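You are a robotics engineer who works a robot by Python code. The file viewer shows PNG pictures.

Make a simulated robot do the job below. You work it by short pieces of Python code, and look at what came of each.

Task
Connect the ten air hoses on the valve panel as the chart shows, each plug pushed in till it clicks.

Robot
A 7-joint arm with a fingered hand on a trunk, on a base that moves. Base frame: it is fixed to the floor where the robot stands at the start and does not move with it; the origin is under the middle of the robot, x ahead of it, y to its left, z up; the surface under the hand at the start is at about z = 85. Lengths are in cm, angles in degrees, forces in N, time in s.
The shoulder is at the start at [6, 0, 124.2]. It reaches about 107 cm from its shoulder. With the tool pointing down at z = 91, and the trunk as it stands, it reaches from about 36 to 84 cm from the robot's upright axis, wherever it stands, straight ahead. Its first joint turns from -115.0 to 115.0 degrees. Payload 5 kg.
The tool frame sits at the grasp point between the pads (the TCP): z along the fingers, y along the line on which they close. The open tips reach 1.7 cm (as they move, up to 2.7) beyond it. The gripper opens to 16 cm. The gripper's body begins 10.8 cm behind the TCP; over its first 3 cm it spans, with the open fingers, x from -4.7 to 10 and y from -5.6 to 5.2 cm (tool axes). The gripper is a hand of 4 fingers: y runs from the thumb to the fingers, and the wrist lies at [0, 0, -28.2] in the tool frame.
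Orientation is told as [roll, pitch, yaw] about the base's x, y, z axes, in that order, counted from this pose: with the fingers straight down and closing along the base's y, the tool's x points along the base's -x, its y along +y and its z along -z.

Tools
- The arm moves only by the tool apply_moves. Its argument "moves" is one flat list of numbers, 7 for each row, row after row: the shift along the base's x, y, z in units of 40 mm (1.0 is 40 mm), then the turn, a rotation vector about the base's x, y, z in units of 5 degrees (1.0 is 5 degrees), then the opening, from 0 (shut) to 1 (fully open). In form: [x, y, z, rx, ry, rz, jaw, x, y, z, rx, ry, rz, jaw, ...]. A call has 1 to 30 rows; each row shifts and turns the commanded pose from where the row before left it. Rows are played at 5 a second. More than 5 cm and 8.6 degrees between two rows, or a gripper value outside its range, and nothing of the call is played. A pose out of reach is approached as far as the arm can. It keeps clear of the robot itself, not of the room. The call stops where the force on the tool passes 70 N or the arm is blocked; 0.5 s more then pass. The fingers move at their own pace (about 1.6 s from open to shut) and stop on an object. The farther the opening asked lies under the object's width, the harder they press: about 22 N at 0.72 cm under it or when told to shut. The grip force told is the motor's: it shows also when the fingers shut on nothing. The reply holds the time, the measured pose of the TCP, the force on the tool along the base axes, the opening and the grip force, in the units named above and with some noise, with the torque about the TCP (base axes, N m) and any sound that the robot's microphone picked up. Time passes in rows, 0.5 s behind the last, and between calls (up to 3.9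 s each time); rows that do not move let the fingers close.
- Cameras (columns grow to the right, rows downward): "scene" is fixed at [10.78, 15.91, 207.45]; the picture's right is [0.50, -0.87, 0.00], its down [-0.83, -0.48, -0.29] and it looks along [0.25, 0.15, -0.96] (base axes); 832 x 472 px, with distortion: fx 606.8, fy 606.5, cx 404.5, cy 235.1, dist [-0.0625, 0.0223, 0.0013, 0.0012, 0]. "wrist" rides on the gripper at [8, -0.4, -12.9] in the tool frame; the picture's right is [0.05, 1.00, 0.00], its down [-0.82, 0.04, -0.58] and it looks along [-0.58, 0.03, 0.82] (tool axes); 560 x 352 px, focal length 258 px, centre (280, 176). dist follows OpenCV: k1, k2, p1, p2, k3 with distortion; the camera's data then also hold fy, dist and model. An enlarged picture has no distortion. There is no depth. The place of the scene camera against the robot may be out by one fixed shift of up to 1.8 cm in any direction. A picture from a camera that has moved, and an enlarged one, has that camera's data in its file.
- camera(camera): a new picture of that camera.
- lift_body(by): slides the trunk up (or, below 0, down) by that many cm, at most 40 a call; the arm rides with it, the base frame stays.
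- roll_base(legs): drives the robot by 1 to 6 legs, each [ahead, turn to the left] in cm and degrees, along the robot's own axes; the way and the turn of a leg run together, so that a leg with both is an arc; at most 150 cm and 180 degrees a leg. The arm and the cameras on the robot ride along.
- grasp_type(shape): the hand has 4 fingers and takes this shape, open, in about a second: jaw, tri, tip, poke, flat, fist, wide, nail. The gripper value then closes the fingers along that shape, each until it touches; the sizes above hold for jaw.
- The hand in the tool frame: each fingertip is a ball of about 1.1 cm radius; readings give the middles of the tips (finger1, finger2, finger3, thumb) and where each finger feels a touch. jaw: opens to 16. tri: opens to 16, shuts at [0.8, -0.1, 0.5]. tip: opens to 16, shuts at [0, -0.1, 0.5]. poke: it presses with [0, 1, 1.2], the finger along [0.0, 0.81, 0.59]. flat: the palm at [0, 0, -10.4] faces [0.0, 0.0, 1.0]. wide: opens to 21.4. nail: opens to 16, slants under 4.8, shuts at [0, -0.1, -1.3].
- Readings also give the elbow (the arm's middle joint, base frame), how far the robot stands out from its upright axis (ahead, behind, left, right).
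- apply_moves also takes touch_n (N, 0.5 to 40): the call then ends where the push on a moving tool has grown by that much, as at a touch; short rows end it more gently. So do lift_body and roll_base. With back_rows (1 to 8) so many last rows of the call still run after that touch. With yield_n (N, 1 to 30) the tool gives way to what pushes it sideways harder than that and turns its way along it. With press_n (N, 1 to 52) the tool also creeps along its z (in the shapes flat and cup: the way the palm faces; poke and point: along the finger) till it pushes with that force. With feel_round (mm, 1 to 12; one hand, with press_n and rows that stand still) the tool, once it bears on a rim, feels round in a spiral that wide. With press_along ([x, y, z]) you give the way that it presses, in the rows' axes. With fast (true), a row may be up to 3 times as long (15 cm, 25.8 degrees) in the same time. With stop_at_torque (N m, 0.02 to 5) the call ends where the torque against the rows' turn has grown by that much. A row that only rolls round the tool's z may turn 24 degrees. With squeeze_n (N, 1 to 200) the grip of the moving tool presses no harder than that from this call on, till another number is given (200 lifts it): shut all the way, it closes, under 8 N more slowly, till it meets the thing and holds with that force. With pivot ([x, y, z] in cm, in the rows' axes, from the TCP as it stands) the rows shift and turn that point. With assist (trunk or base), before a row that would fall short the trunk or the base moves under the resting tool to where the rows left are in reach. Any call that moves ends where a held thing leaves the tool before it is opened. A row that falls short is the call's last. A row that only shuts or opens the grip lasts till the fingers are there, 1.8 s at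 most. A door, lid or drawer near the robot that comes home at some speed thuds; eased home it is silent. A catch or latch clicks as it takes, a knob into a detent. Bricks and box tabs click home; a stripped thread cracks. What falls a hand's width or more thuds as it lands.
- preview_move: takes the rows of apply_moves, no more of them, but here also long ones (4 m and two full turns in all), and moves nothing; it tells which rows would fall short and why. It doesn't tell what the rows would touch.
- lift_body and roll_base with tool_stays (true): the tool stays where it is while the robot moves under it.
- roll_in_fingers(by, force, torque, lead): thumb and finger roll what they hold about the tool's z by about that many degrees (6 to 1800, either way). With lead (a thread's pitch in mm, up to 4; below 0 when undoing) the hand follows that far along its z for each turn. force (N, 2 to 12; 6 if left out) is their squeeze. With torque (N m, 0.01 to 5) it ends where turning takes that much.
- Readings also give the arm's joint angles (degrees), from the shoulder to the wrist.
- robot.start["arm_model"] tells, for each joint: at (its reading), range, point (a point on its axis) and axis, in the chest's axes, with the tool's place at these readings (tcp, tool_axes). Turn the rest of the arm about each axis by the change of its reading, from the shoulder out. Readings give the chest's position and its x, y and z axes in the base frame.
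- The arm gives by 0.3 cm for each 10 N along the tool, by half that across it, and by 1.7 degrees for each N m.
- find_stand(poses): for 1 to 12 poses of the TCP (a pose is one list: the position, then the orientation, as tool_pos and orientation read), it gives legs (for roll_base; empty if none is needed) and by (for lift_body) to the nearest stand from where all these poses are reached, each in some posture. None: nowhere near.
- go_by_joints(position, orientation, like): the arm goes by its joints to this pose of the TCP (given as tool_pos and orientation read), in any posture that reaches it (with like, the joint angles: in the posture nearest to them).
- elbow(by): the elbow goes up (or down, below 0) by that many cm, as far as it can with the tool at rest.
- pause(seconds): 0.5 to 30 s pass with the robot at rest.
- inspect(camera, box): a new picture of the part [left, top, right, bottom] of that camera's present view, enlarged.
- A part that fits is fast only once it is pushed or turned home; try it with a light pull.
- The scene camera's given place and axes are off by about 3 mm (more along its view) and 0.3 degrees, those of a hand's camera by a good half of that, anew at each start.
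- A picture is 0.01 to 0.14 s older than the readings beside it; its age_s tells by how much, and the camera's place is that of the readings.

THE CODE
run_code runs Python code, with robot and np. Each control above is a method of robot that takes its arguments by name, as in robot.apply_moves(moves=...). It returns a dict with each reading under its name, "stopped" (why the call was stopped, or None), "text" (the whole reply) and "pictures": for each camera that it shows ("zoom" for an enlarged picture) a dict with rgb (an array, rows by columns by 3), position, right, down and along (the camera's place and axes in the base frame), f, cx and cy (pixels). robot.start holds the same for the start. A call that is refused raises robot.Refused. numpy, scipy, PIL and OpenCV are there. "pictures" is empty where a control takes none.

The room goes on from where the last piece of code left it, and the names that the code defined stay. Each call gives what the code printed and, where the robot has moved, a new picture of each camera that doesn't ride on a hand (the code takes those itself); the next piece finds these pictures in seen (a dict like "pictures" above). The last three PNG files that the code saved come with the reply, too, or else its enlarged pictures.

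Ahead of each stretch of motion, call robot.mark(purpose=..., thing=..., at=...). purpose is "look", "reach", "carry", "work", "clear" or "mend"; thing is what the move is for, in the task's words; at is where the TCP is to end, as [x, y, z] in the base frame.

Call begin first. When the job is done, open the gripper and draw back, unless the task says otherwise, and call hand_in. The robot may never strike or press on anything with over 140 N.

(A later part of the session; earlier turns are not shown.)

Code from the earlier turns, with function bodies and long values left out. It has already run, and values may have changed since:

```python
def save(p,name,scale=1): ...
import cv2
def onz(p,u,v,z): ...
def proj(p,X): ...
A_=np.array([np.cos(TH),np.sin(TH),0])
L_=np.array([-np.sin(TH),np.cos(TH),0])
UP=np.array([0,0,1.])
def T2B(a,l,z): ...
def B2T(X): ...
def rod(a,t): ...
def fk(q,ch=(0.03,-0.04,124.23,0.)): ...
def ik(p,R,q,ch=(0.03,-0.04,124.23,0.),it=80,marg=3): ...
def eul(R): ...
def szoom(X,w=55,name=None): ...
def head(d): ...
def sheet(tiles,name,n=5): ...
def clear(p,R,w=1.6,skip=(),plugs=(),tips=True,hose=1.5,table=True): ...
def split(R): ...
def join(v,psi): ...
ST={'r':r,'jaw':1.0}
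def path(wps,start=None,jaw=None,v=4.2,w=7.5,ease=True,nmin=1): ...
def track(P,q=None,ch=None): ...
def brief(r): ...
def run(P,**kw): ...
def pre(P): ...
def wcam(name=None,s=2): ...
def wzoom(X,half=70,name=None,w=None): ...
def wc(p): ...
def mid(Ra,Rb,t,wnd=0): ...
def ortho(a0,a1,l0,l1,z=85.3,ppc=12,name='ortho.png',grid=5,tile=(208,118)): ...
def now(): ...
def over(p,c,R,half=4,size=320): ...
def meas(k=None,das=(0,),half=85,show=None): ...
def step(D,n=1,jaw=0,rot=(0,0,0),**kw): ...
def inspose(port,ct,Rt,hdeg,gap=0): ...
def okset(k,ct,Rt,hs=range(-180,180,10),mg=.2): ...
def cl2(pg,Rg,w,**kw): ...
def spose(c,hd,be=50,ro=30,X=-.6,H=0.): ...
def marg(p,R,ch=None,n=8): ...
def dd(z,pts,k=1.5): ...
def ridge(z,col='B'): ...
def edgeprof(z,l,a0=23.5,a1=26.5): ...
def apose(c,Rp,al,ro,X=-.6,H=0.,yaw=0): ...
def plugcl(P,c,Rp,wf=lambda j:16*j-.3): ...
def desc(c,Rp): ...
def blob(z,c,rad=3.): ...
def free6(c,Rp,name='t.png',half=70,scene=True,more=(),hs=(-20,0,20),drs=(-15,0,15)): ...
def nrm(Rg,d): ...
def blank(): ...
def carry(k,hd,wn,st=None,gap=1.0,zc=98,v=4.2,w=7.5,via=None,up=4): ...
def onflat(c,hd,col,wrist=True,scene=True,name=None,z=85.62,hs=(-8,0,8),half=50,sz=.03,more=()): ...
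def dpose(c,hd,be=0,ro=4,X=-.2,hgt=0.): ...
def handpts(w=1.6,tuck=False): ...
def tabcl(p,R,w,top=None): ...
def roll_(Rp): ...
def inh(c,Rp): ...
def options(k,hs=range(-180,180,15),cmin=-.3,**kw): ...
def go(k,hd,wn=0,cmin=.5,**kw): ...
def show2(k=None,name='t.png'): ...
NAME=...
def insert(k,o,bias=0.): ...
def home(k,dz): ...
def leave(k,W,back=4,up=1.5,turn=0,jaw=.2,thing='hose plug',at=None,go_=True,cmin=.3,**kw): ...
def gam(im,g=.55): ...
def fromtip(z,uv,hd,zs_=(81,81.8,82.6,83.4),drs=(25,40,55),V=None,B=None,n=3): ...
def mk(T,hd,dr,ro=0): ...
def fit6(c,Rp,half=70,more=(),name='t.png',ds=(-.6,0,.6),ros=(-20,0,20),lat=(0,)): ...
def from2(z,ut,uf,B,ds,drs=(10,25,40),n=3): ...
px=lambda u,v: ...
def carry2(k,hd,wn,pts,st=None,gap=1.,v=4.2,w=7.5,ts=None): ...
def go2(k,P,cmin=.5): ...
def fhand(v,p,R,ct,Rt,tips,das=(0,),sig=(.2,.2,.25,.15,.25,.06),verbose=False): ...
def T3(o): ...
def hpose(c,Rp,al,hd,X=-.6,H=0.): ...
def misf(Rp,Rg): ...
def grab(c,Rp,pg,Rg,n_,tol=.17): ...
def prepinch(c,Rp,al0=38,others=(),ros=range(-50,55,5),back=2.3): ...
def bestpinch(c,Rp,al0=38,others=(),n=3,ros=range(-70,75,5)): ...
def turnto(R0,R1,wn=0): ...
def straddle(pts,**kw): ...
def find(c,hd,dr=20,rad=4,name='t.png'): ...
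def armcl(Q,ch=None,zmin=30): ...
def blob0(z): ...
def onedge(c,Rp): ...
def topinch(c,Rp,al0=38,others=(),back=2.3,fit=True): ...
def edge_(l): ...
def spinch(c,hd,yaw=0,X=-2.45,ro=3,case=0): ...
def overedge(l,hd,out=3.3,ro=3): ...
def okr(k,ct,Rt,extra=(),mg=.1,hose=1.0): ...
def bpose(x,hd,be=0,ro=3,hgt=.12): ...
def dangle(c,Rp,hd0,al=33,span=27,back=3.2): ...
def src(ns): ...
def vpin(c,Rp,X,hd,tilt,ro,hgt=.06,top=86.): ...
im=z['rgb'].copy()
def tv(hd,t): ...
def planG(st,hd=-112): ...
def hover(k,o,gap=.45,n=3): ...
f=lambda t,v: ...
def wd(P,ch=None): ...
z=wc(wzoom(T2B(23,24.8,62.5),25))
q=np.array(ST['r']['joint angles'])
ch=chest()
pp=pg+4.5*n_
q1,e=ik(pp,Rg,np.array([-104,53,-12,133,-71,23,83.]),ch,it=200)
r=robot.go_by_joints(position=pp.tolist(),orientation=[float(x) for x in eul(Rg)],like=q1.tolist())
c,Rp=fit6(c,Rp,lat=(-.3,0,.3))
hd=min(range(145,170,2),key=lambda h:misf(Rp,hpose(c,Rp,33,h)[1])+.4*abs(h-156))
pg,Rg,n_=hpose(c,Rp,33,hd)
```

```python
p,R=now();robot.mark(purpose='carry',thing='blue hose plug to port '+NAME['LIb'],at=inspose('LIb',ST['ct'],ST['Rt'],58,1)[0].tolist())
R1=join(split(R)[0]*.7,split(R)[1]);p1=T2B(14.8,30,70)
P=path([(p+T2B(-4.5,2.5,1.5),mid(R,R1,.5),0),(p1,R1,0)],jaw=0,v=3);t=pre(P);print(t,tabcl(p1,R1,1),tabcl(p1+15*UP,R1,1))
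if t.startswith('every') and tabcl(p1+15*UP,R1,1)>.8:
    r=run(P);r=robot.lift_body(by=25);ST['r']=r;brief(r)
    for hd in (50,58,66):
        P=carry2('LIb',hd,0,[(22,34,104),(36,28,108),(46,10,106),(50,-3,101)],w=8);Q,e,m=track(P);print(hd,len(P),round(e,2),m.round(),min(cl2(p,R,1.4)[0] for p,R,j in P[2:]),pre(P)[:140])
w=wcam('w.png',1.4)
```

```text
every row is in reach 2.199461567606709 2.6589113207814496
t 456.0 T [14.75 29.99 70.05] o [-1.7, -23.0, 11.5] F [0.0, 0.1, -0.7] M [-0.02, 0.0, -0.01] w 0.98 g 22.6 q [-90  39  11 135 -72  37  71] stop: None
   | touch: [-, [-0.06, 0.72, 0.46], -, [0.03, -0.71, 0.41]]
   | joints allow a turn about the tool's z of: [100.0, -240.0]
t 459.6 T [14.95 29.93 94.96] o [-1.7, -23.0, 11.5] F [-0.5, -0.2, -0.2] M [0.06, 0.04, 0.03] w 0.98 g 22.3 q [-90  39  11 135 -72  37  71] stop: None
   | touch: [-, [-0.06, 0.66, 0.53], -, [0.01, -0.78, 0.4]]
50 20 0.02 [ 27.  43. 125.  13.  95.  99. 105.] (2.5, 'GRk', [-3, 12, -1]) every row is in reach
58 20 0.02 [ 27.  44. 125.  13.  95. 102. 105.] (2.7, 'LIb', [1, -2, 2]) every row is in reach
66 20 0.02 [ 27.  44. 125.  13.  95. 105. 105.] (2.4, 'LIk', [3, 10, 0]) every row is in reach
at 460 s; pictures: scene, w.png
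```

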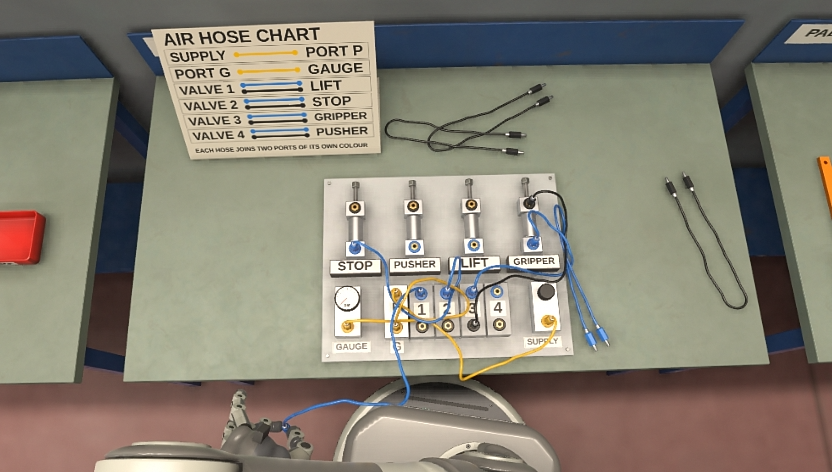

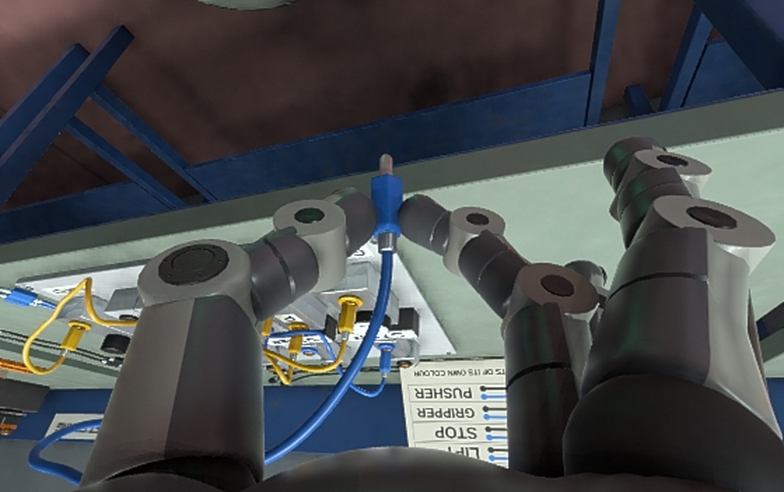

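```python
P=carry2('LIb',58,0,[(22,31,103),(36,25,107),(46,9,105),(50,-3,100.5)],w=8);o=go2('LIb',P)
```

```text
18 clear 2.7 every row is in reach
t 464.4 T [50.37 -6.03 94.5 ] o [3.6, -33.3, -96.7] F [0.4, 0.0, -0.8] M [-0.04, 0.02, -0.01] w 0.95 g 21.7 q [-29  53 -13 103 -34  57  47] stop: None
   | touch: [-, [0.04, 0.7, 0.55], -, [0.0, -0.74, 0.4]]
   | joints allow a turn about the tool's z of: [200.0, -230.0]
c [ 0.1  -0.17  1.16] alpha 34.3 side -2.2 pinch X -0.62 H 0.28 q 0.90 tilt 1.1  | tip-port [ 0.04 -0.17  0.85] portshift [ 0.05 -0.03  0.01] 0.88
at 464 s; pictures: scene, t.png
```

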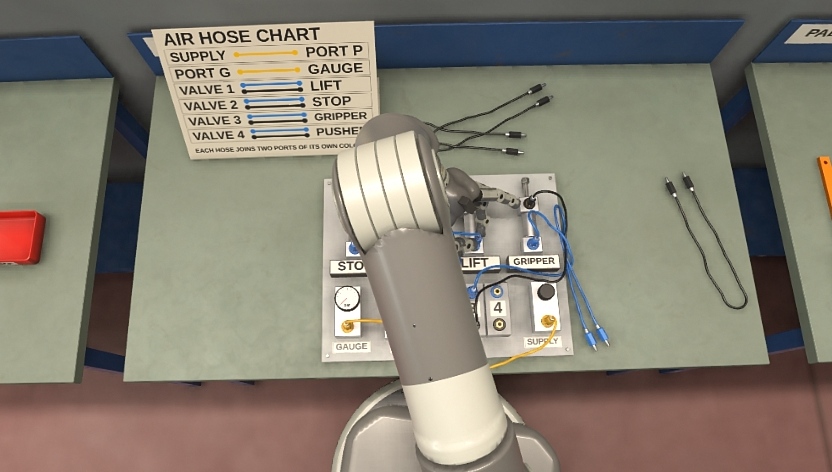

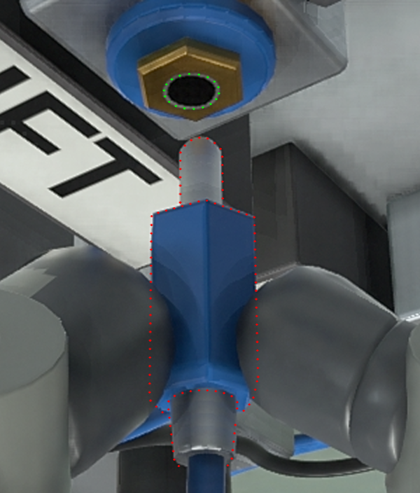

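```python
print(insert('LIb',o,0.))
```

```text
enter depth 0.31 F [0.4, 1.6, 3.5] None
c [ 0.16 -0.17  1.06] alpha 35.2 side -1.8 pinch X -0.57 H 0.18 q 0.74 tilt 2.3  | tip-port [ 0.08  0.08 -0.4 ] portshift [ 0.01 -0.   -0.  ] 0.44
False
at 466 s; pictures: scene, t.png
```

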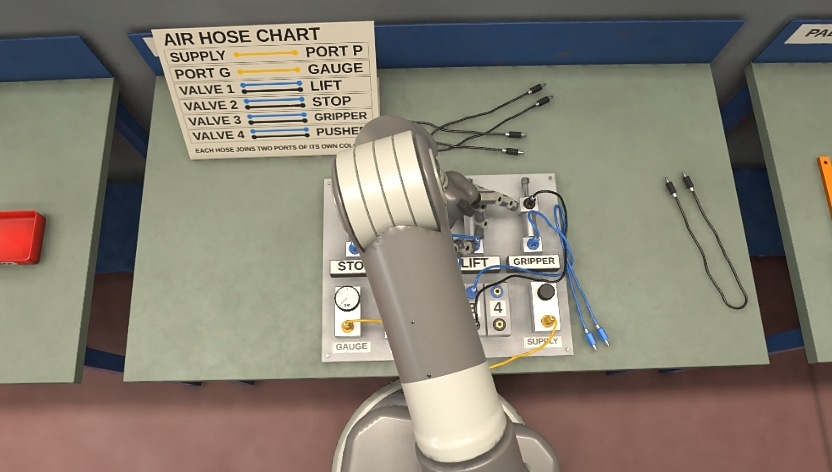

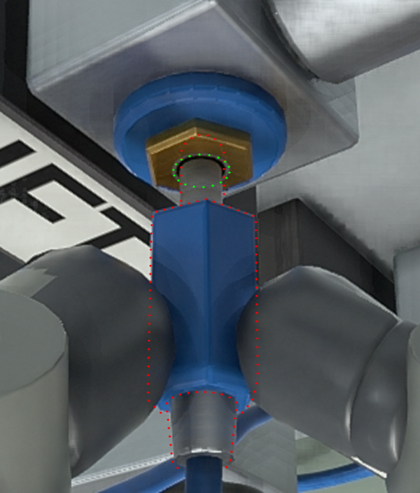

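```python
print(home('LIb',1.4))
```

```text
push F [-1.5, 3.2, 16.1] snap True None ['heard: snap']
pull F [0.9, 3.6, -6.2]
c [ 0.14 -0.18  1.2 ] alpha 36.0 side -1.6 pinch X -0.73 H 0.33 q 0.68 tilt 3.0  | tip-port [ 0.11  0.02 -1.24] portshift [ 0.05  0.   -0.07] 0.35
True
at 468 s; pictures: scene, t.png
```

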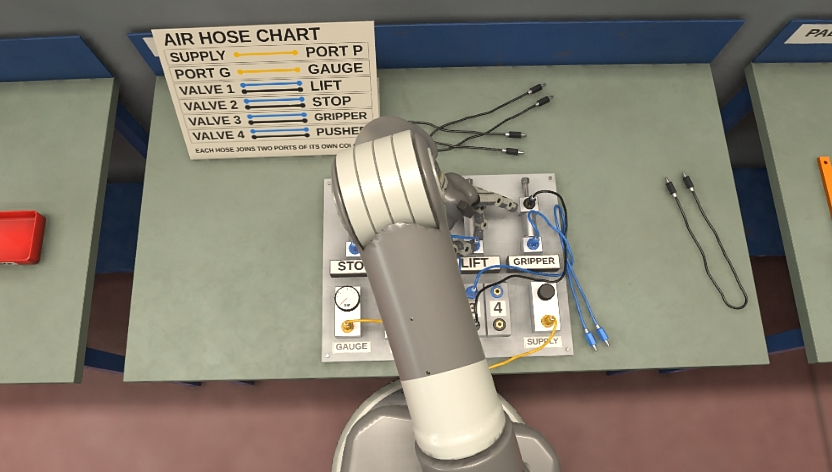

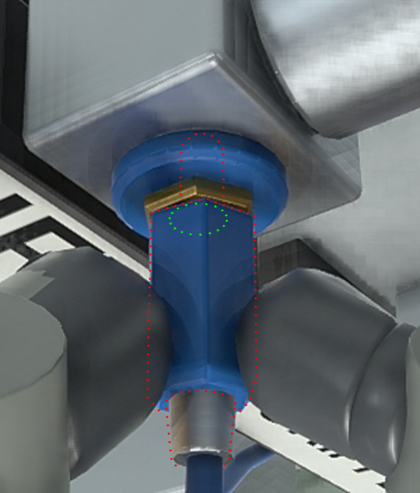

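```python
ortho(22,64,-48,-8,z=85.62,ppc=20,name='o.png')
c1,R1=onflat(T2B(31.2,-29,85.62),-162,'B',wrist=False);c2,R2=onflat(T2B(32,-31.6,85.62),-162,'B',wrist=False)
print(ST['r']['fingertips'])
for cc,RR in ((c1,R1),(c2,R2)):
  for yaw in (0,15,30,40):
    pg,Rg=spinch(cc,head(RR[:,0]),yaw,X=-2.9,ro=4);print(yaw,cl2(pg,Rg,1.2,plugs=[('o',(c1,R1) if cc is c2 else (c2,R2))])[:4],cl2(pg,Rg,0.)[:2])
import os;os.remove('t.png')
```

```text
plug [ 31.09 -29.03  85.63] hd -158 droop 3 roll 1 q 0.95 s 4.3
plug [ 31.97 -31.49  85.63] hd -155 droop 1 roll -0 q 0.92 s 4.2
[[3.01, 9.44, 0.55], [-0.07, 1.38, 0.57], [-2.99, 9.5, 0.49], [0.01, -1.7, 0.25]]
0 [(-1.4, 'SU', [-3, 7, -7]), (-1.2, 'b2', [-3, 9, -1]), (-0.0, 'o', [0, -2, 0]), (0.2, 'T', [-1, -2, 2])] [(-1.4, 'SU', [-3, 7, -7]), (-1.2, 'b2', [-3, 9, -1])]
15 [(0.1, 'SU', [-3, 7, -7]), (0.2, 'T', [-1, -2, 2]), (0.4, 'o', [0, -2, 0]), (0.5, 'b0', [-3, 10, 0])] [(0.1, 'SU', [-3, 7, -7]), (0.2, 'T', [-1, -1, 2])]
30 [(0.2, 'T', [-1, -2, 2]), (0.5, 'b0', [-3, 10, 0]), (0.8, 'o', [0, -2, 0]), (1.6, 'SU', [-3, 6, -8])] [(0.2, 'T', [-1, -1, 2]), (0.5, 'b0', [-3, 10, 0])]
40 [(0.2, 'T', [-1, -2, 2]), (0.7, 'b0', [-3, 10, 0]), (1.1, 'o', [0, -2, 0]), (2.6, 'SU', [-3, 5, -9])] [(0.2, 'T', [-1, -1, 2]), (0.7, 'b0', [-3, 10, 0])]
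0 [(-1.2, 'b2', [-3, 9, -1]), (-0.9, 'SU', [-3, 10, -5]), (-0.2, 'o', [1, 2, 2]), (0.2, 'T', [-1, -2, 2])] [(-1.2, 'b2', [-3, 9, -1]), (-0.9, 'SU', [-3, 10, -5])]
15 [(-0.4, 'o', [0, 2, 1]), (0.2, 'T', [-1, -2, 2]), (0.2, 'b2', [-3, 9, -2]), (0.5, 'b0', [-3, 10, 0])] [(0.2, 'T', [-1, -1, 2]), (0.2, 'b2', [-3, 9, -2])]
30 [(-0.4, 'o', [0, 2, 1]), (0.2, 'T', [-1, -2, 2]), (0.5, 'b0', [-3, 10, 0]), (2.3, 'b2', [-3, 9, -2])] [(0.2, 'T', [-1, -1, 2]), (0.5, 'b0', [-3, 10, 0])]
40 [(-0.3, 'o', [-1, 2, 2]), (0.2, 'T', [-1, -2, 2]), (0.6, 'b0', [-3, 10, 0]), (3.7, 'b2', [-3, 9, -3])] [(0.2, 'T', [-1, -1, 2]), (0.6, 'b0', [-3, 10, 0])]
at 468 s; pictures: o.png
```

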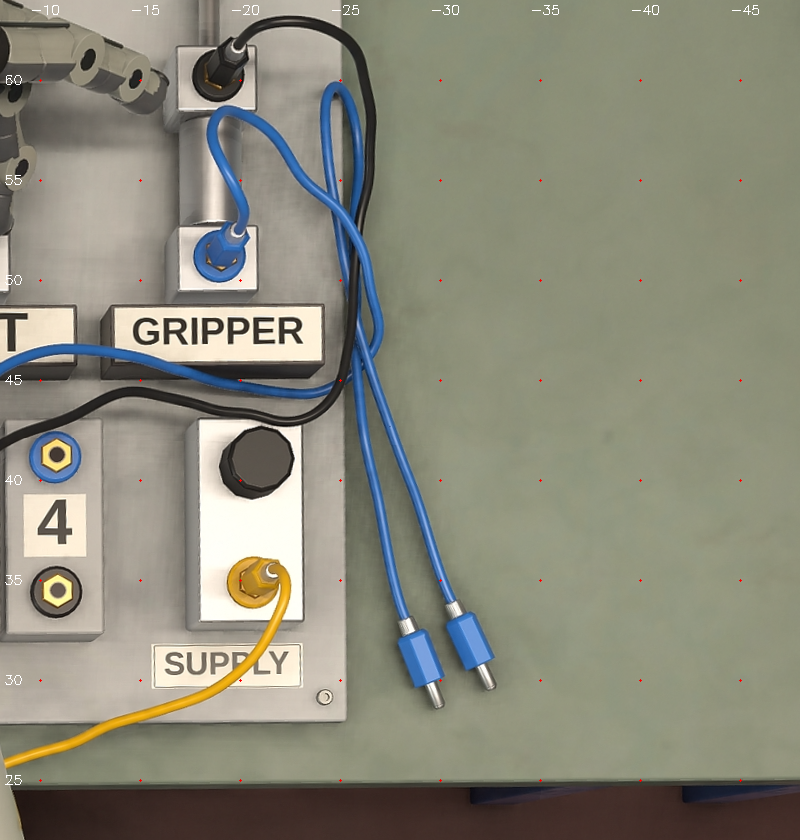

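```python
pg,Rg=spinch(c2,-155,32,X=-3.4,ro=4);p,R=now();f=turnto(R,Rg,-1 if (split(Rg)[1]-split(R)[1]+180)%360-180>0 else 0)
W=[(T2B(52,-10,105),f(.15,.3),.2),(T2B(46,-27,106),f(.55,.8),.15),(T2B(37,-32,99),f(.92,1),.12),(pg+3.5*UP,Rg,.09)]
P=leave('LIb',W,thing='blue hose plug',at=pg.tolist(),go_=False,w=8.4)
```

```text
turn -176
26 [1.9, 4.8, 7.8, 5.1, 7.1, 7.9, 8.8, 9.0, 8.4, 8.3, 8.5, 9, 9, 9, 9, 9, 9, 9, 9, 9, 9, 9, 7.8, 4.2, 3.1] every row is in reach
at 468 s; pictures: scene, t.png
```

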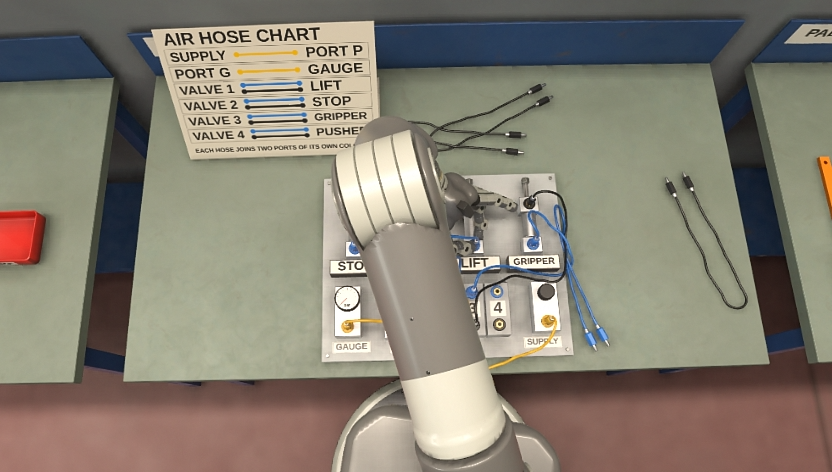

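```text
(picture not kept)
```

```python
P=leave('LIb',W,thing='blue hose plug',at=pg.tolist(),w=8.4)
c2,R2=onflat(c2,-155,'B',scene=False);c1,R1=onflat(c1,-158,'B',scene=False)
pg,Rg=spinch(c2,head(R2[:,0]),-123-head(R2[:,0]),X=-3.4,ro=4)
z=wc(wzoom(c2-2*R2[:,0],110));im=z['rgb'].copy()
for y in (1.6,-1.9):
    u,v=proj(z,pg+Rg@np.array([0,y,1.9]));cv2.circle(im,(int(u),int(v)),4,(255,0,0),-1)
save(im,'t.png',1.5)
```

```text
26 [1.9, 4.8, 7.8, 5.1, 7.1, 7.9, 8.8, 9.0, 8.4, 8.3, 8.5, 9, 9, 9, 9, 9, 9, 9, 9, 9, 9, 9, 7.8, 4.2, 3.1] every row is in reach
Traceback (most recent call last):
  File "code256", line 1, in <module>
    P=leave('LIb',W,thing='blue hose plug',at=pg.tolist(),w=8.4)
AttributeError: 'list' object has no attribute 'tolist'
at 468 s; pictures: scene
```

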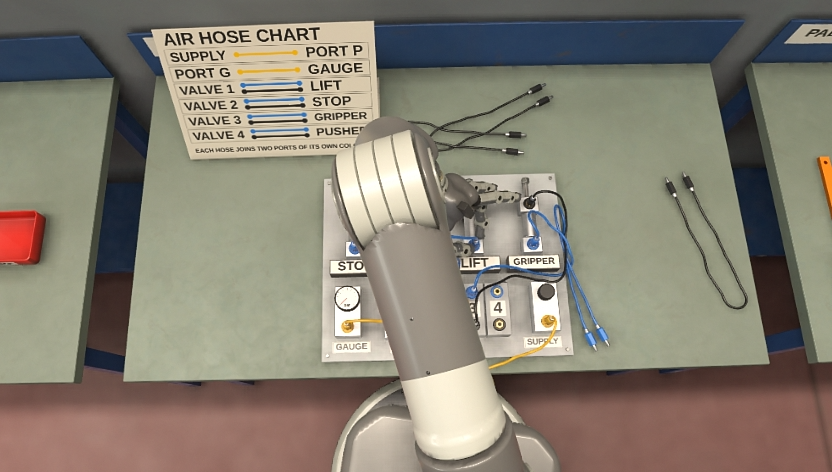

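```python
print(ST['r']['width'],ST['jaw'])
P=leave('LIb',W,go_=False,w=8.4)
if P is None:
    p,R=now();P=path([(p-4*R[:,2]+1.5*UP,R,.2)]+W,jaw=.2,w=8.4);print(pre(P))
robot.mark(purpose='reach',thing='blue hose plug',at=pg.tolist());r=run(P)
c2,R2=onflat(c2,-155,'B',scene=False);c1,R1=onflat(c1,-158,'B',scene=False)
pg,Rg=spinch(c2,head(R2[:,0]),-123-head(R2[:,0]),X=-3.4,ro=4)
z=wc(wzoom(c2-2*R2[:,0],110));im=z['rgb'].copy()
for y in (1.6,-1.9):
    u,v=proj(z,pg+Rg@np.array([0,y,1.9]));cv2.circle(im,(int(u),int(v)),4,(255,0,0),-1)
save(im,'t.png',1.5)
```

```text
2.45 0.2
26 [1.7, 4.6, 7.6, 5.0, 7.1, 7.9, 8.8, 9.0, 8.4, 8.3, 8.5, 9, 9, 9, 9, 9, 9, 9, 9, 9, 9, 9, 7.8, 4.2, 3.1] every row is in reach
every row is in reach
t 474.2 T [ 34.79 -29.87  90.85] o [4.1, 0.1, 88.4] F [0.0, 0.6, 0.2] M [-0.03, 0.02, -0.01] w 1.33 g 0.0 q [  9  50 -28 122  46  30 115] stop: None
   | joints allow a turn about the tool's z of: [80.0, -360.0]
plug [ 32.16 -31.53  85.66] hd -155 droop -1 roll -1 q 0.96 s 3.9
plug [ 31.29 -29.03  85.67] hd -157 droop 2 roll -0 q 0.94 s 3.9
at 474 s; pictures: scene, t.png
```

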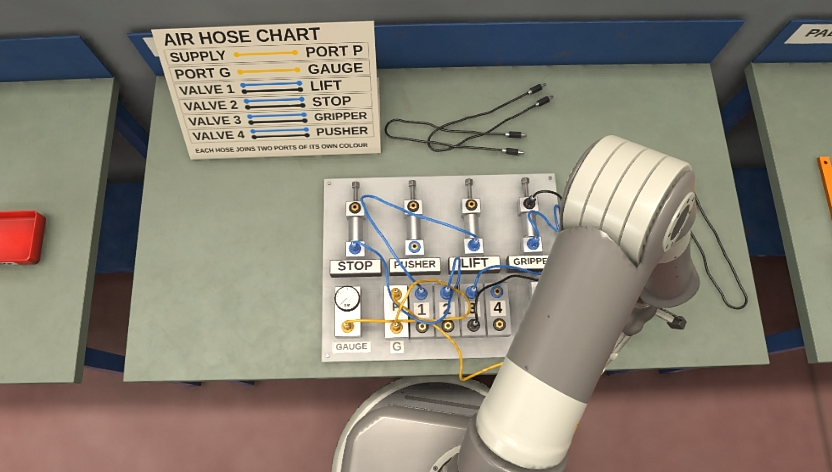

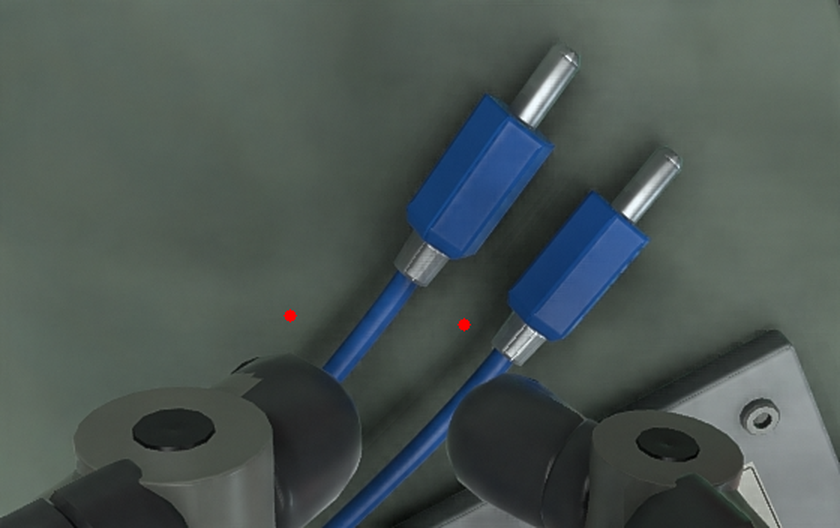

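```python
pg=pg-.12*Rg[:,1];r=run(path([(pg,Rg,.09)],v=1.5));r=step([0,0,0],1,0,squeeze_n=4);print(r['width'],r['force'],[l for l in r['text'].split('\n') if l.startswith('touch')])
W=[(*dpose(T2B(32,-32.4,85.62),-125,X=0,hgt=.12,ro=4),0)]+overedge(-38.2,-130,ro=4)
P=path(W,jaw=0,v=2.2);t=pre(P);print(t,[B2T(w_[0]).round(1) for w_ in W])
if t.startswith('every'):
    robot.mark(purpose='work',thing='slide the blue hose plug over the bench edge for a grip',at=W[-1][0].tolist());r=run(P)
p,R=now();z=wzoom(p+R@np.array([2,0,1.5]),120);save(z,'t.png',1.3)
```

```text
t 475.4 T [ 35.25 -29.97  87.2 ] o [3.9, -0.1, 88.5] F [-0.2, 0.3, -0.5] M [0.02, 0.02, -0.03] w 1.33 g 0.1 q [ 12  54 -24 120  51  26 113] stop: None
   | joints allow a turn about the tool's z of: [80.0, -360.0]
0.0 [0.7, 0.0, 0.8] []
every row is in reach [array([ 31.9, -32.3,  87.2]), array([ 26. , -36.9,  87.2]), array([ 24.3, -39. ,  87.2]), array([ 22.8, -40.7,  86.5])]
t 478.9 T [ 22.91 -40.79  86.54] o [3.9, 0.1, 81.3] F [-0.4, -0.3, 0.9] M [0.0, 0.02, 0.01] w 0.0 g 4.3 q [ 32  57 -26 116  50  28 100] stop: None
   | joints allow a turn about the tool's z of: [90.0, -360.0]
at 479 s; pictures: scene, t.png
```

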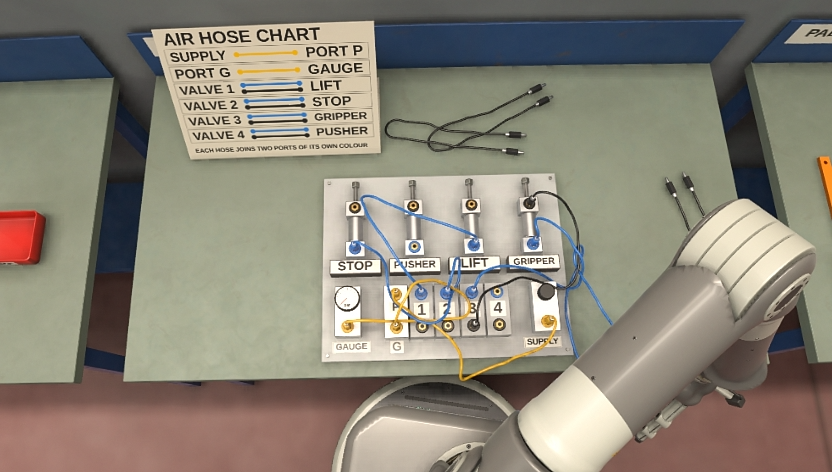

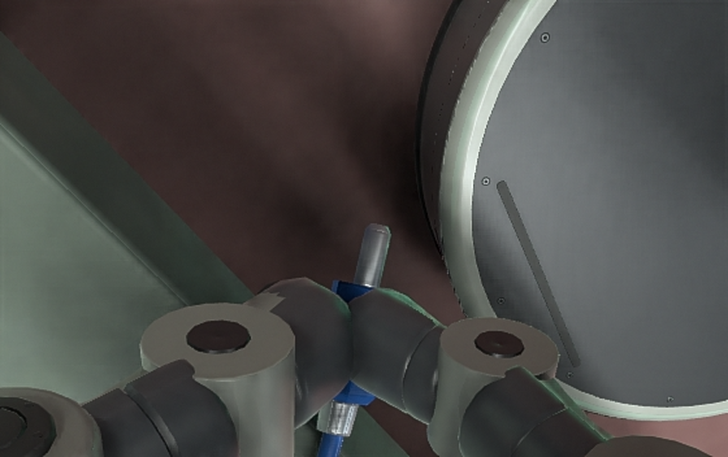

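```python
r=step([0,0,.3],1,.17);p,R=now()
c,Rp=find(p+R@np.array([0,0,2.6]),-135,25,4);print(onedge(c,Rp)[1]);w=wcam('w.png',1.4)
```

```text
plug [ 22.94 -37.96  84.82] hd -158 droop 16 roll 27 q 0.97 s 4.3 2nd [ 22.94 -37.95  84.81]
-0.3199999999999985
at 482 s; pictures: scene, t.png, w.png
```

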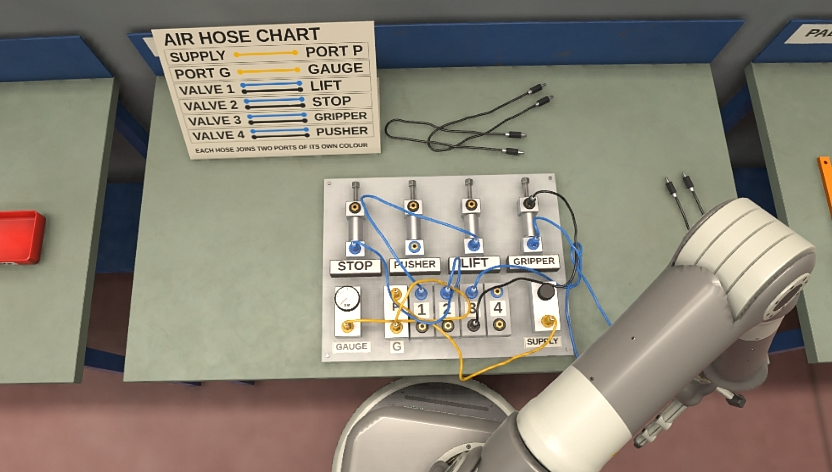

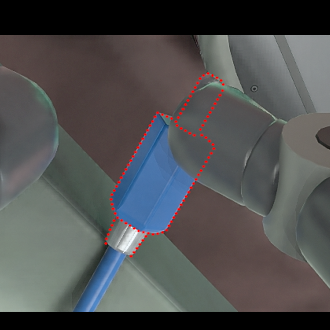

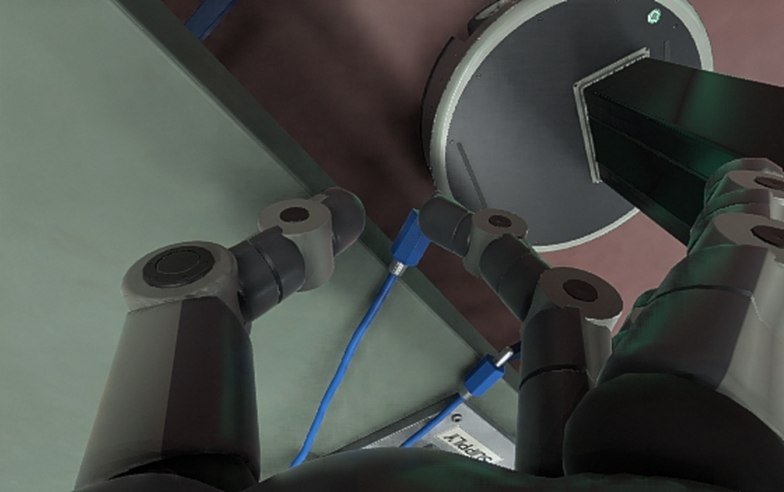

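```python
co,Ro=onflat(onz(wc(w),484/1.4,378/1.4,85.62),-178,'B',scene=False,hs=(-10,0,10),sz=.3)
c,s_=onedge(c,Rp)[0]*.5+c*.5,0
c,Rp,pg,Rg=topinch(c,Rp,38,others=[('o',(co,Ro))])
if pg is not None: print(okr('4b',Rg.T@(c-pg),Rg.T@Rp))
```

```text
plug [ 25.38 -26.56  85.76] hd -163 droop 7 roll 1 q 0.95 s 4.0
cost 7.5 al 52 ro 0 X 0.15 H 0.12 yaw -7 cl 0.11 mis 3 sh 0.3 (0.1, 'o', [-3, 11, -3])
t 483.6 T [ 22.44 -37.78  87.37] o [2.0, 22.5, 47.6] F [-1.1, 0.2, 0.0] M [0.02, -0.04, 0.03] w 2.74 g 0.1 q [  0  72 -47 116  48  39 152] stop: None
   | joints allow a turn about the tool's z of: [40.0, -360.0]
plug [ 23.06 -38.16  84.98] hd -155 droop 12 roll -28 q 0.98 s 4.6 2nd [ 23.06 -38.16  84.98]
edge check -0.28
cost 11.3 al 52 ro -5 X -0.15 H 0.12 yaw 0 cl 0.07 mis 3 sh 0.3 (-0.2, 'o', [-3, 10, -4])
cost 14.2 al 52 ro -5 X 0.00 H 0.12 yaw 0 cl 0.12 mis 3 sh 0.3 (-0.3, 'o', [-3, 10, -4])
-110..-110
at 484 s; pictures: scene, t.png
```

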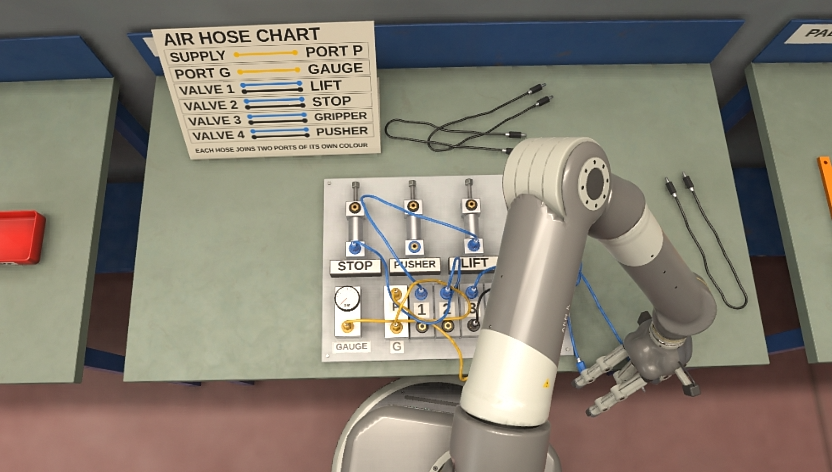

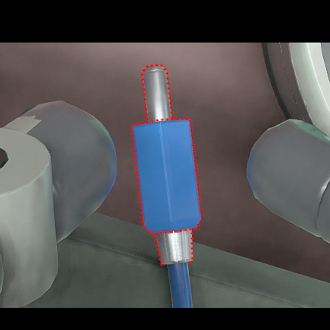

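```python
for al in (40,46,52):
    p_,R_=apose(c,Rp,al,0,-.15,0,0);ct_,Rt_=R_.T@(c-p_),R_.T@Rp
    print(al,[(hd,)+min(clear(inspose('4b',ct_,Rt_,hd,-1.45)[0],inspose('4b',ct_,Rt_,hd,-1.45)[1],w_,skip=['4b'],hose=.3)[0] for w_ in (1.,2.2))[:2] for hd in range(-130,-75,10)])
cc=c+(onedge(c,Rp)[0]-c)*.4
for al in (40,44,48):
    o=[]
    for ro in (-12,-6,0,6):
        for X in (-.3,-.15,0,.15,.3):
            for yw in (-14,-7,0):
                for H in (0,.12):
                    for sh in (0,.3,.5):
                        p_,R_=apose(cc,Rp,al,ro,X,H,yw);q_=p_+sh*R_[:,1];k=cl2(q_,R_,2.3,plugs=[('o',(co,Ro))]);ko=[x for x in k if x[1]=='o']
                        o.append((round(min(tabcl(q_,R_,2.2),tabcl(p_,R_,1.4)),2),ro,X,yw,H,sh,ko[0][0] if ko else 9))
    o=[x for x in o if x[0]>-.05];o.sort(key=lambda t:t[2]*3+abs(t[3])/14+t[4]*4+t[5]+abs(t[1])/12+max(0,-t[6]));print(al,o[:4])
blank()
```

```text
40 [(-130, -0.5, 'box1'), (-120, -0.4, '3k'), (-110, -0.2, '3k'), (-100, 0.4, 'box1'), (-90, 0.1, 'box1'), (-80, -0.0, 'SU')]
46 [(-130, -0.8, 'box1'), (-120, -0.4, '3k'), (-110, -0.1, '3k'), (-100, 0.3, 'box1'), (-90, -0.0, 'SU'), (-80, -0.8, 'SU')]
52 [(-130, -0.9, 'box1'), (-120, -0.3, '3k'), (-110, -0.1, '3k'), (-100, -0.2, 'SU'), (-90, -0.9, 'SU'), (-80, -1.4, 'SU')]
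40 [(np.float64(-0.03), -6, 0.3, 0, 0.12, 0, -1.3), (np.float64(0.02), -6, 0.3, 0, 0.12, 0.3, -1.2), (np.float64(0.02), -6, 0.3, 0, 0.12, 0.5, -1.1)]
44 [(np.float64(-0.03), -6, 0, 0, 0.12, 0.3, -0.8), (np.float64(-0.02), -6, 0, 0, 0.12, 0.5, -0.7), (np.float64(-0.03), -6, 0.15, 0, 0.12, 0, -1.1), (np.float64(-0.03), -6, 0.3, 0, 0, 0.3, -0.9)]
48 [(np.float64(-0.02), -6, -0.15, 0, 0.12, 0.3, -0.7), (np.float64(-0.01), -6, -0.15, 0, 0.12, 0.5, -0.5), (np.float64(-0.02), -6, 0, 0, 0.12, 0, -0.9), (np.float64(0.01), -6, 0, 0, 0.12, 0.3, -0.7)]
at 484 s; pictures: t.png
```

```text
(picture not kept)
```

```python
pg,Rg=apose(cc,Rp,57,3,-.05,.15,0);pg=pg+.15*Rg[:,1];print(cl2(pg,Rg,2.3,plugs=[('o',(co,Ro))])[:2],tabcl(pg,Rg,2.3),tabcl(pg,Rg,1.3))
P=path([(pg,Rg,.15)],v=1.2);print(pre(P));r=run(P,touch_n=5);p,R=now();ST['ct'],ST['Rt']=R.T@(cc-p),R.T@Rp
if not r['stopped']:
    r=step([0,0,0],1,0,squeeze_n=8);print(r['width'],r['force']);meas(das=(-8,0,8))
show2()
```

```text
[(-0.4, 'T', [0, -3, 0]), (1.0, 'o', [-3, 11, -3])] -0.33503308144824206 -0.17905840709501852
every row is in reach
t 485.2 T [ 22.92 -37.82  85.6 ] o [3.3, 20.7, 56.8] F [-2.4, -2.2, 1.6] M [-0.01, -0.04, -0.07] w 2.39 g 0.0 q [  3  70 -43 117  51  32 143] stop: stopped in row 2: the force on the tool changed by as much as was asked; the commanded pose now lies on the row's line, as far along as the tool got
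   | touch: [-, -, -, [-1.17, -3.04, 0.14]]
   | joints allow a turn about the tool's z of: [50.0, -360.0]
   | stopped in row 2: the force on the tool changed by as much as was asked; the commanded pose now lies on the row's line, as far along as the tool got
at 485 s; pictures: scene, t.png
```

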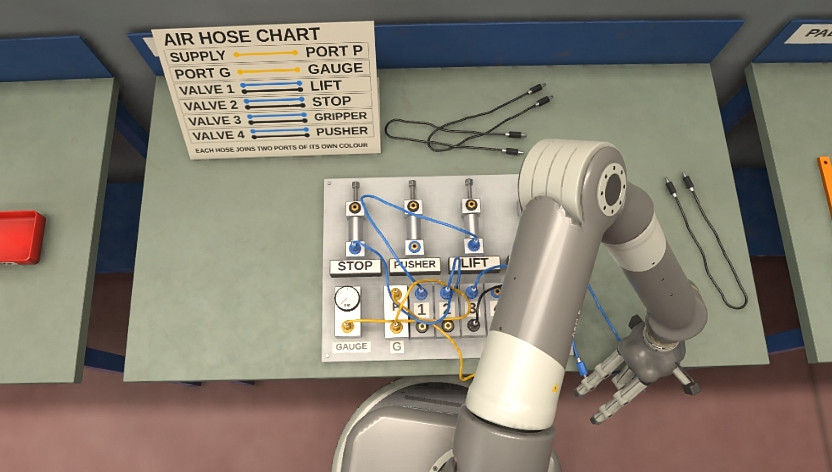

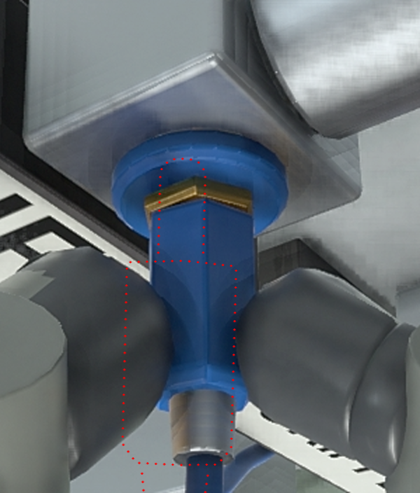

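```python
p,R,tip,ax=meas(das=(-8,0,8));ct,Rt=ST['ct'],ST['Rt'];tp=np.array(r['fingertips']);m=(tp[1]+tp[3])/2-ct;nn=np.cross(Rt[:,0],[0,1,0]);nn*=-np.sign(nn[2])/np.linalg.norm(nn);print(m@nn,m[1],m@Rt[:,0])
if abs(m@nn)<.45 and abs(m[1])<.5:
    r=step([0,0,0],1,0,squeeze_n=8);print(r['width'],r['force']);p,R,tip,ax=meas(das=(-8,0,8))
    if r['width']>.6:
        R1=rod(UP,np.radians(9))@R;p1=p+T2B(-1.35,-2.6,-.35)
        robot.mark(purpose='work',thing='draw the blue hose plug further over the edge for a flatter grip',at=p1.tolist())
        r=run(path([(p1,R1,0)],jaw=0,v=1.2));meas(das=(-8,0,8))
show2()
```

```text
c [-0.24 -0.35  0.58] alpha 55.5 side -1.0 pinch X 0.15 H 0.18 q 0.95 tilt 76.1 
0.17699264072156848 0.21518762790125168 0.14678816291354377
1.21 [0.0, -1.0, 0.5]
c [-0.17 -0.18  0.61] alpha 56.4 side -1.4 pinch X 0.10 H 0.20 q 0.96 tilt 76.9 
t 487.6 T [ 21.75 -40.39  85.29] o [3.2, 20.8, 65.4] F [-0.6, 0.9, 0.0] M [-0.02, 0.0, 0.01] w 1.2 g 3.7 q [  8  69 -40 117  53  25 134] stop: None
   | touch: [-, [0.03, 0.58, 0.55], -, [0.01, -0.75, 0.38]]
   | joints allow a turn about the tool's z of: [60.0, -360.0]
c [-0.2  -0.21  0.63] alpha 56.5 side -0.9 pinch X 0.08 H 0.21 q 0.98 tilt 77.3
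at 488 s; pictures: scene, t.png
```

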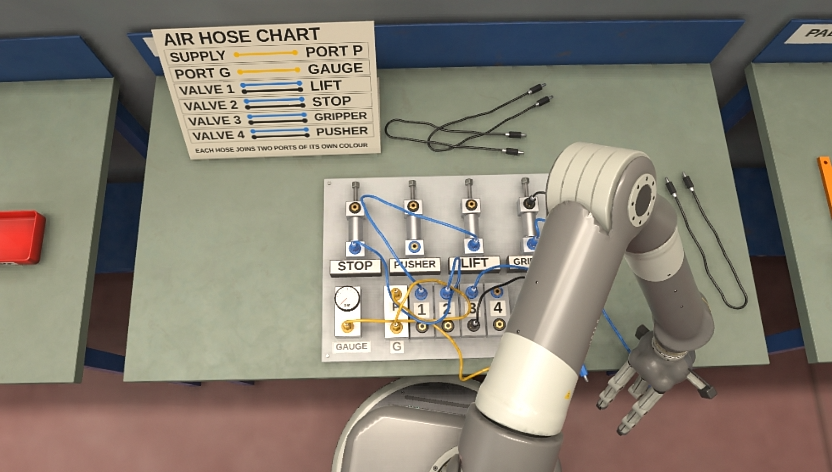

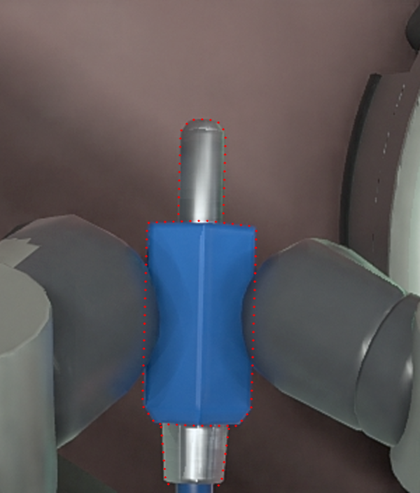

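```python
p,R=now();c=p+R@ST['ct'];r=step([0,0,0],1,.17)
c,Rp=find(c-.5*UP,-146,28,3);print(onedge(c,Rp)[1]);pg,Rg=bestpinch(c,Rp,35,n=3);p,R=now();print(B2T(pg-p),pre(path([(pg,Rg,.15)],v=1)),okr('4b',Rg.T@(c-pg),Rg.T@Rp))
```

```text
plug [ 23.05 -39.2   84.95] hd -154 droop 13 roll -27 q 1.00 s 4.5 2nd [ 23.05 -39.2   84.95]
-0.2799999999999985
cost 4.0 al 46 ro -10 X -0.15 H 0.12 yaw 0 cl 0.13 mis 7 sh 0.3 (2.9, 'b0', [-3, 9, -6])
cost 4.1 al 46 ro -10 X 0.00 H 0.12 yaw 0 cl 0.14 mis 7 sh 0.0 (3.1, 'b0', [-3, 9, -6])
cost 4.2 al 46 ro -10 X 0.00 H 0.00 yaw 0 cl 0.11 mis 7 sh 0.3 (2.9, 'b0', [-3, 9, -6])
[1.43 1.79 0.11] every row is in reach -110..-100
at 489 s; pictures: scene, t.png
```

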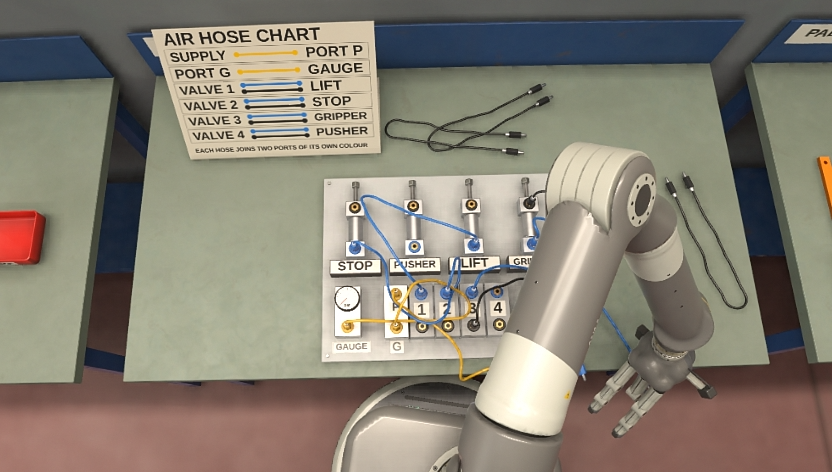

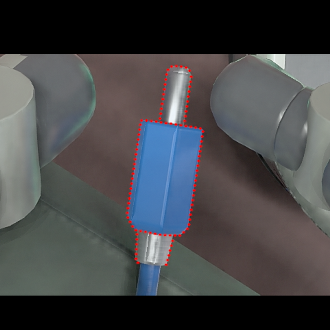

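```python
s=szoom(T2B(25,-27,85.6),30);wv=wc(wzoom(T2B(25,-27,85.6),70));sheet([over(s,co,Ro,5,400),over(wv,co,Ro,5,400)],'t.png')
cc=c+(onedge(c,Rp)[0]-c)*.3
for al in (37,40,43,46):
    o=[]
    for ro in (-18,-14,-10,-6):
        for X in (-.3,-.15,0,.15):
            for yw in (-14,-7,0,7):
                for H in (0,.12):
                    for sh in (0,.3):
                        p_,R_=apose(cc,Rp,al,ro,X,H,yw);q_=p_+sh*R_[:,1];t_=min(tabcl(q_,R_,2.2),tabcl(p_,R_,1.4))
                        if t_<0: continue
                        k=cl2(q_,R_,2.3,plugs=[('o',(co,Ro))]);ko=[x for x in k if x[1]=='o'];o.append((round(float(t_),2),ro,X,yw,H,sh,ko[0][0] if ko else 9,round(misf(Rp,R_))))
    o.sort(key=lambda t:t[2]*3+abs(t[3])/14+t[4]*4+t[5]+(t[7]/10)**2+3*max(0,.3-t[6]));print(al,o[:3])
```

```text
37 [(0.0, -10, 0.15, 7, 0.12, 0, -1.2, 7), (0.02, -10, 0.15, 7, 0.12, 0.3, -1.5, 7)]
40 [(0.01, -10, 0.15, 7, 0.12, 0, -1.2, 7), (0.01, -10, 0, 7, 0.12, 0.3, -1.3, 7), (0.05, -10, 0.15, 7, 0.12, 0.3, -1.2, 7)]
43 [(0.01, -10, 0.15, 7, 0.12, 0, -1.0, 7), (0.02, -10, 0, 7, 0.12, 0.3, -1.1, 7), (0.09, -10, 0.15, 7, 0.12, 0.3, -1.0, 7)]
46 [(0.0, -10, 0.15, 7, 0, 0.3, -0.8, 7), (0.12, -10, 0.15, 7, 0.12, 0.3, -0.7, 7), (0.02, -10, 0.15, 7, 0.12, 0, -0.8, 7)]
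at 489 s; pictures: t.png
```

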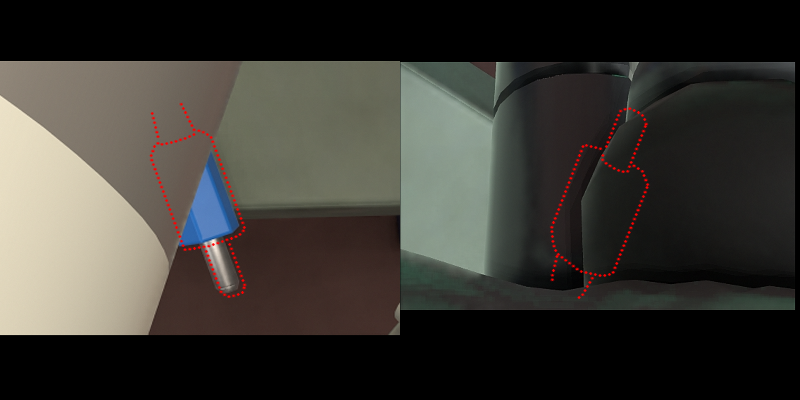

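```python
pg,Rg=apose(c,Rp,45,-9,-.1,.12,1);pg=pg+.3*Rg[:,1];print(tabcl(pg,Rg,2.2),cl2(pg,Rg,2.3,plugs=[('o',(co,Ro))])[:2],okr('4b',Rg.T@(c-pg)-[0,-.3,0],Rg.T@Rp))
robot.mark(purpose='reach',thing='blue hose plug',at=pg.tolist())
p,R=now();P=path([((p+pg)/2+.3*UP-.15*A_,mid(R,Rg,.5),.15),(pg,Rg,.15)],v=1.2);print(pre(P),plugcl(P,c,Rp,lambda j:2.3))
if tabcl(pg,Rg,2.2)>-.03:
    r=run(P,touch_n=5);p,R=now();ST['ct'],ST['Rt']=R.T@(c-p),R.T@Rp
    p,R,tip,ax=meas(das=(-6,0,6));ct,Rt=ST['ct'],ST['Rt'];tp=np.array(r['fingertips']);m=(tp[1]+tp[3])/2-ct;nn=np.cross(Rt[:,0],[0,1,0]);nn*=-np.sign(nn[2])/np.linalg.norm(nn);print(m@nn,m[1],m@Rt[:,0])
    if abs(m@nn)<.3 and abs(m[1])<.6 and m@Rt[:,0]<.25:
        r=step([0,0,0],1,0,squeeze_n=22);print(r['width'],r['force']);meas(das=(-6,0,6));print(okr('4b',ST['ct'],ST['Rt']))
    show2()
else: blank()
```

```text
0.11202335350701231 [(-1.3, 'o', [-3, 10, -4]), (0.1, 'T', [0, -2, 0])] -105..-100
every row is in reach [0.1, 0.1, 0.4, 0.2, 0.1]
t 490.5 T [ 23.1  -38.65  85.47] o [-10.4, 31.7, 50.9] F [-0.5, -0.9, 0.5] M [-0.02, -0.03, 0.0] w 2.4 g 0.2 q [-12  80 -47 119  59  25 157] stop: None
   | touch: [-, -, -, [-1.18, -2.81, 0.36]]
   | joints allow a turn about the tool's z of: [30.0, -360.0]
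c [-0.06 -0.45  0.54] alpha 46.1 side 0.7 pinch X 0.00 H 0.07 q 0.99 tilt 78.0 
0.07158852278902876 0.3219882590471763 0.001851819012460489
1.05 [-0.4, 0.2, 0.0]
c [-0.1  -0.2   0.52] alpha 45.3 side 0.7 pinch X -0.01 H 0.12 q 1.00 tilt 77.3 
-105..-105
at 492 s; pictures: scene, t.png
```

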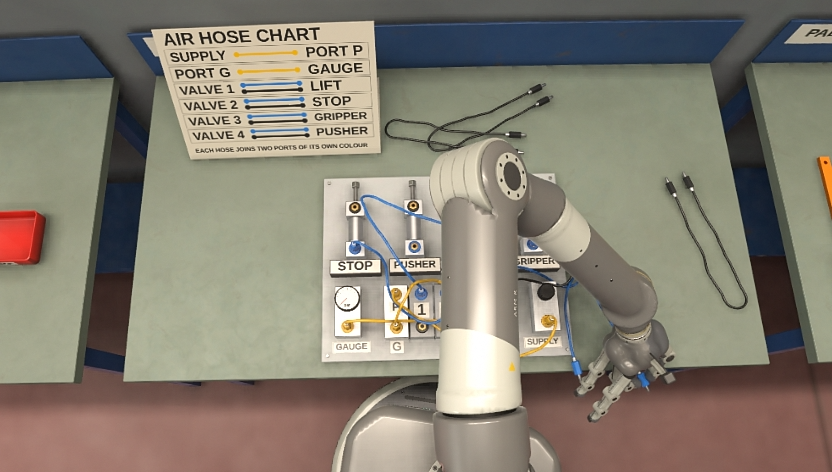

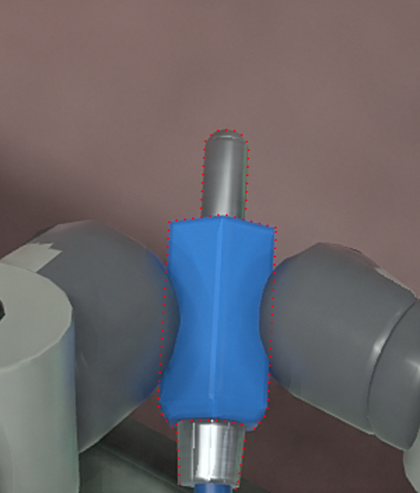

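```python
for hd in (-109,-105,-101,-97):
    pi,Ri=inspose('4b',ST['ct'],ST['Rt'],hd,-1.45);print(hd,clear(pi,Ri,1.0,skip=['4b'],hose=.3),clear(pi,Ri,2.2,skip=['4b'],hose=.3)[0])
P=carry2('4b',-102,0,[(25,-38,93),(31,-30,101),(38,-17,102)],w=8,ts=[.1,.4,.8,.98]);Q,e,m=track(P);print(len(P),e,m.round(),pre(P),[cl2(p,R,1.1)[0][:2] for p,R,j in P[::2]]);blank()
```

```text
-109 [(0.1, '3k', [-3, 10, 0]), (0.3, 'box1', [3, 10, 0]), (1.4, '4k', [3, 9, -1])] (0.6, 'box1', [1, 2, 2])
-105 [(0.4, 'box1', [3, 10, 0]), (0.5, '3k', [-3, 10, 0]), (1.1, 'SU', [3, 5, -9])] (0.6, 'box1', [1, 2, 2])
-101 [(0.3, 'box1', [3, 9, -1]), (0.7, 'SU', [3, 5, -9]), (1.0, '3k', [-3, 10, 0])] (0.6, 'box1', [1, 2, 2])
-97 [(0.2, 'box1', [3, 9, -1]), (0.5, 'SU', [3, 5, -9]), (1.6, '3k', [-3, 10, 0])] (0.6, 'box1', [1, 2, 2])
16 0.0007505890272581725 [ 86.  58.  87.  23. 106.  95.  19.] every row is in reach [(0.1, 'T'), (3.6, 'T'), (9.9, 'SU'), (9.2, 'SU'), (6.5, 'SU'), (5.3, 'SU'), (7.3, 'SU'), (2.4, '3k')]
at 492 s; pictures: scene, t.png
```

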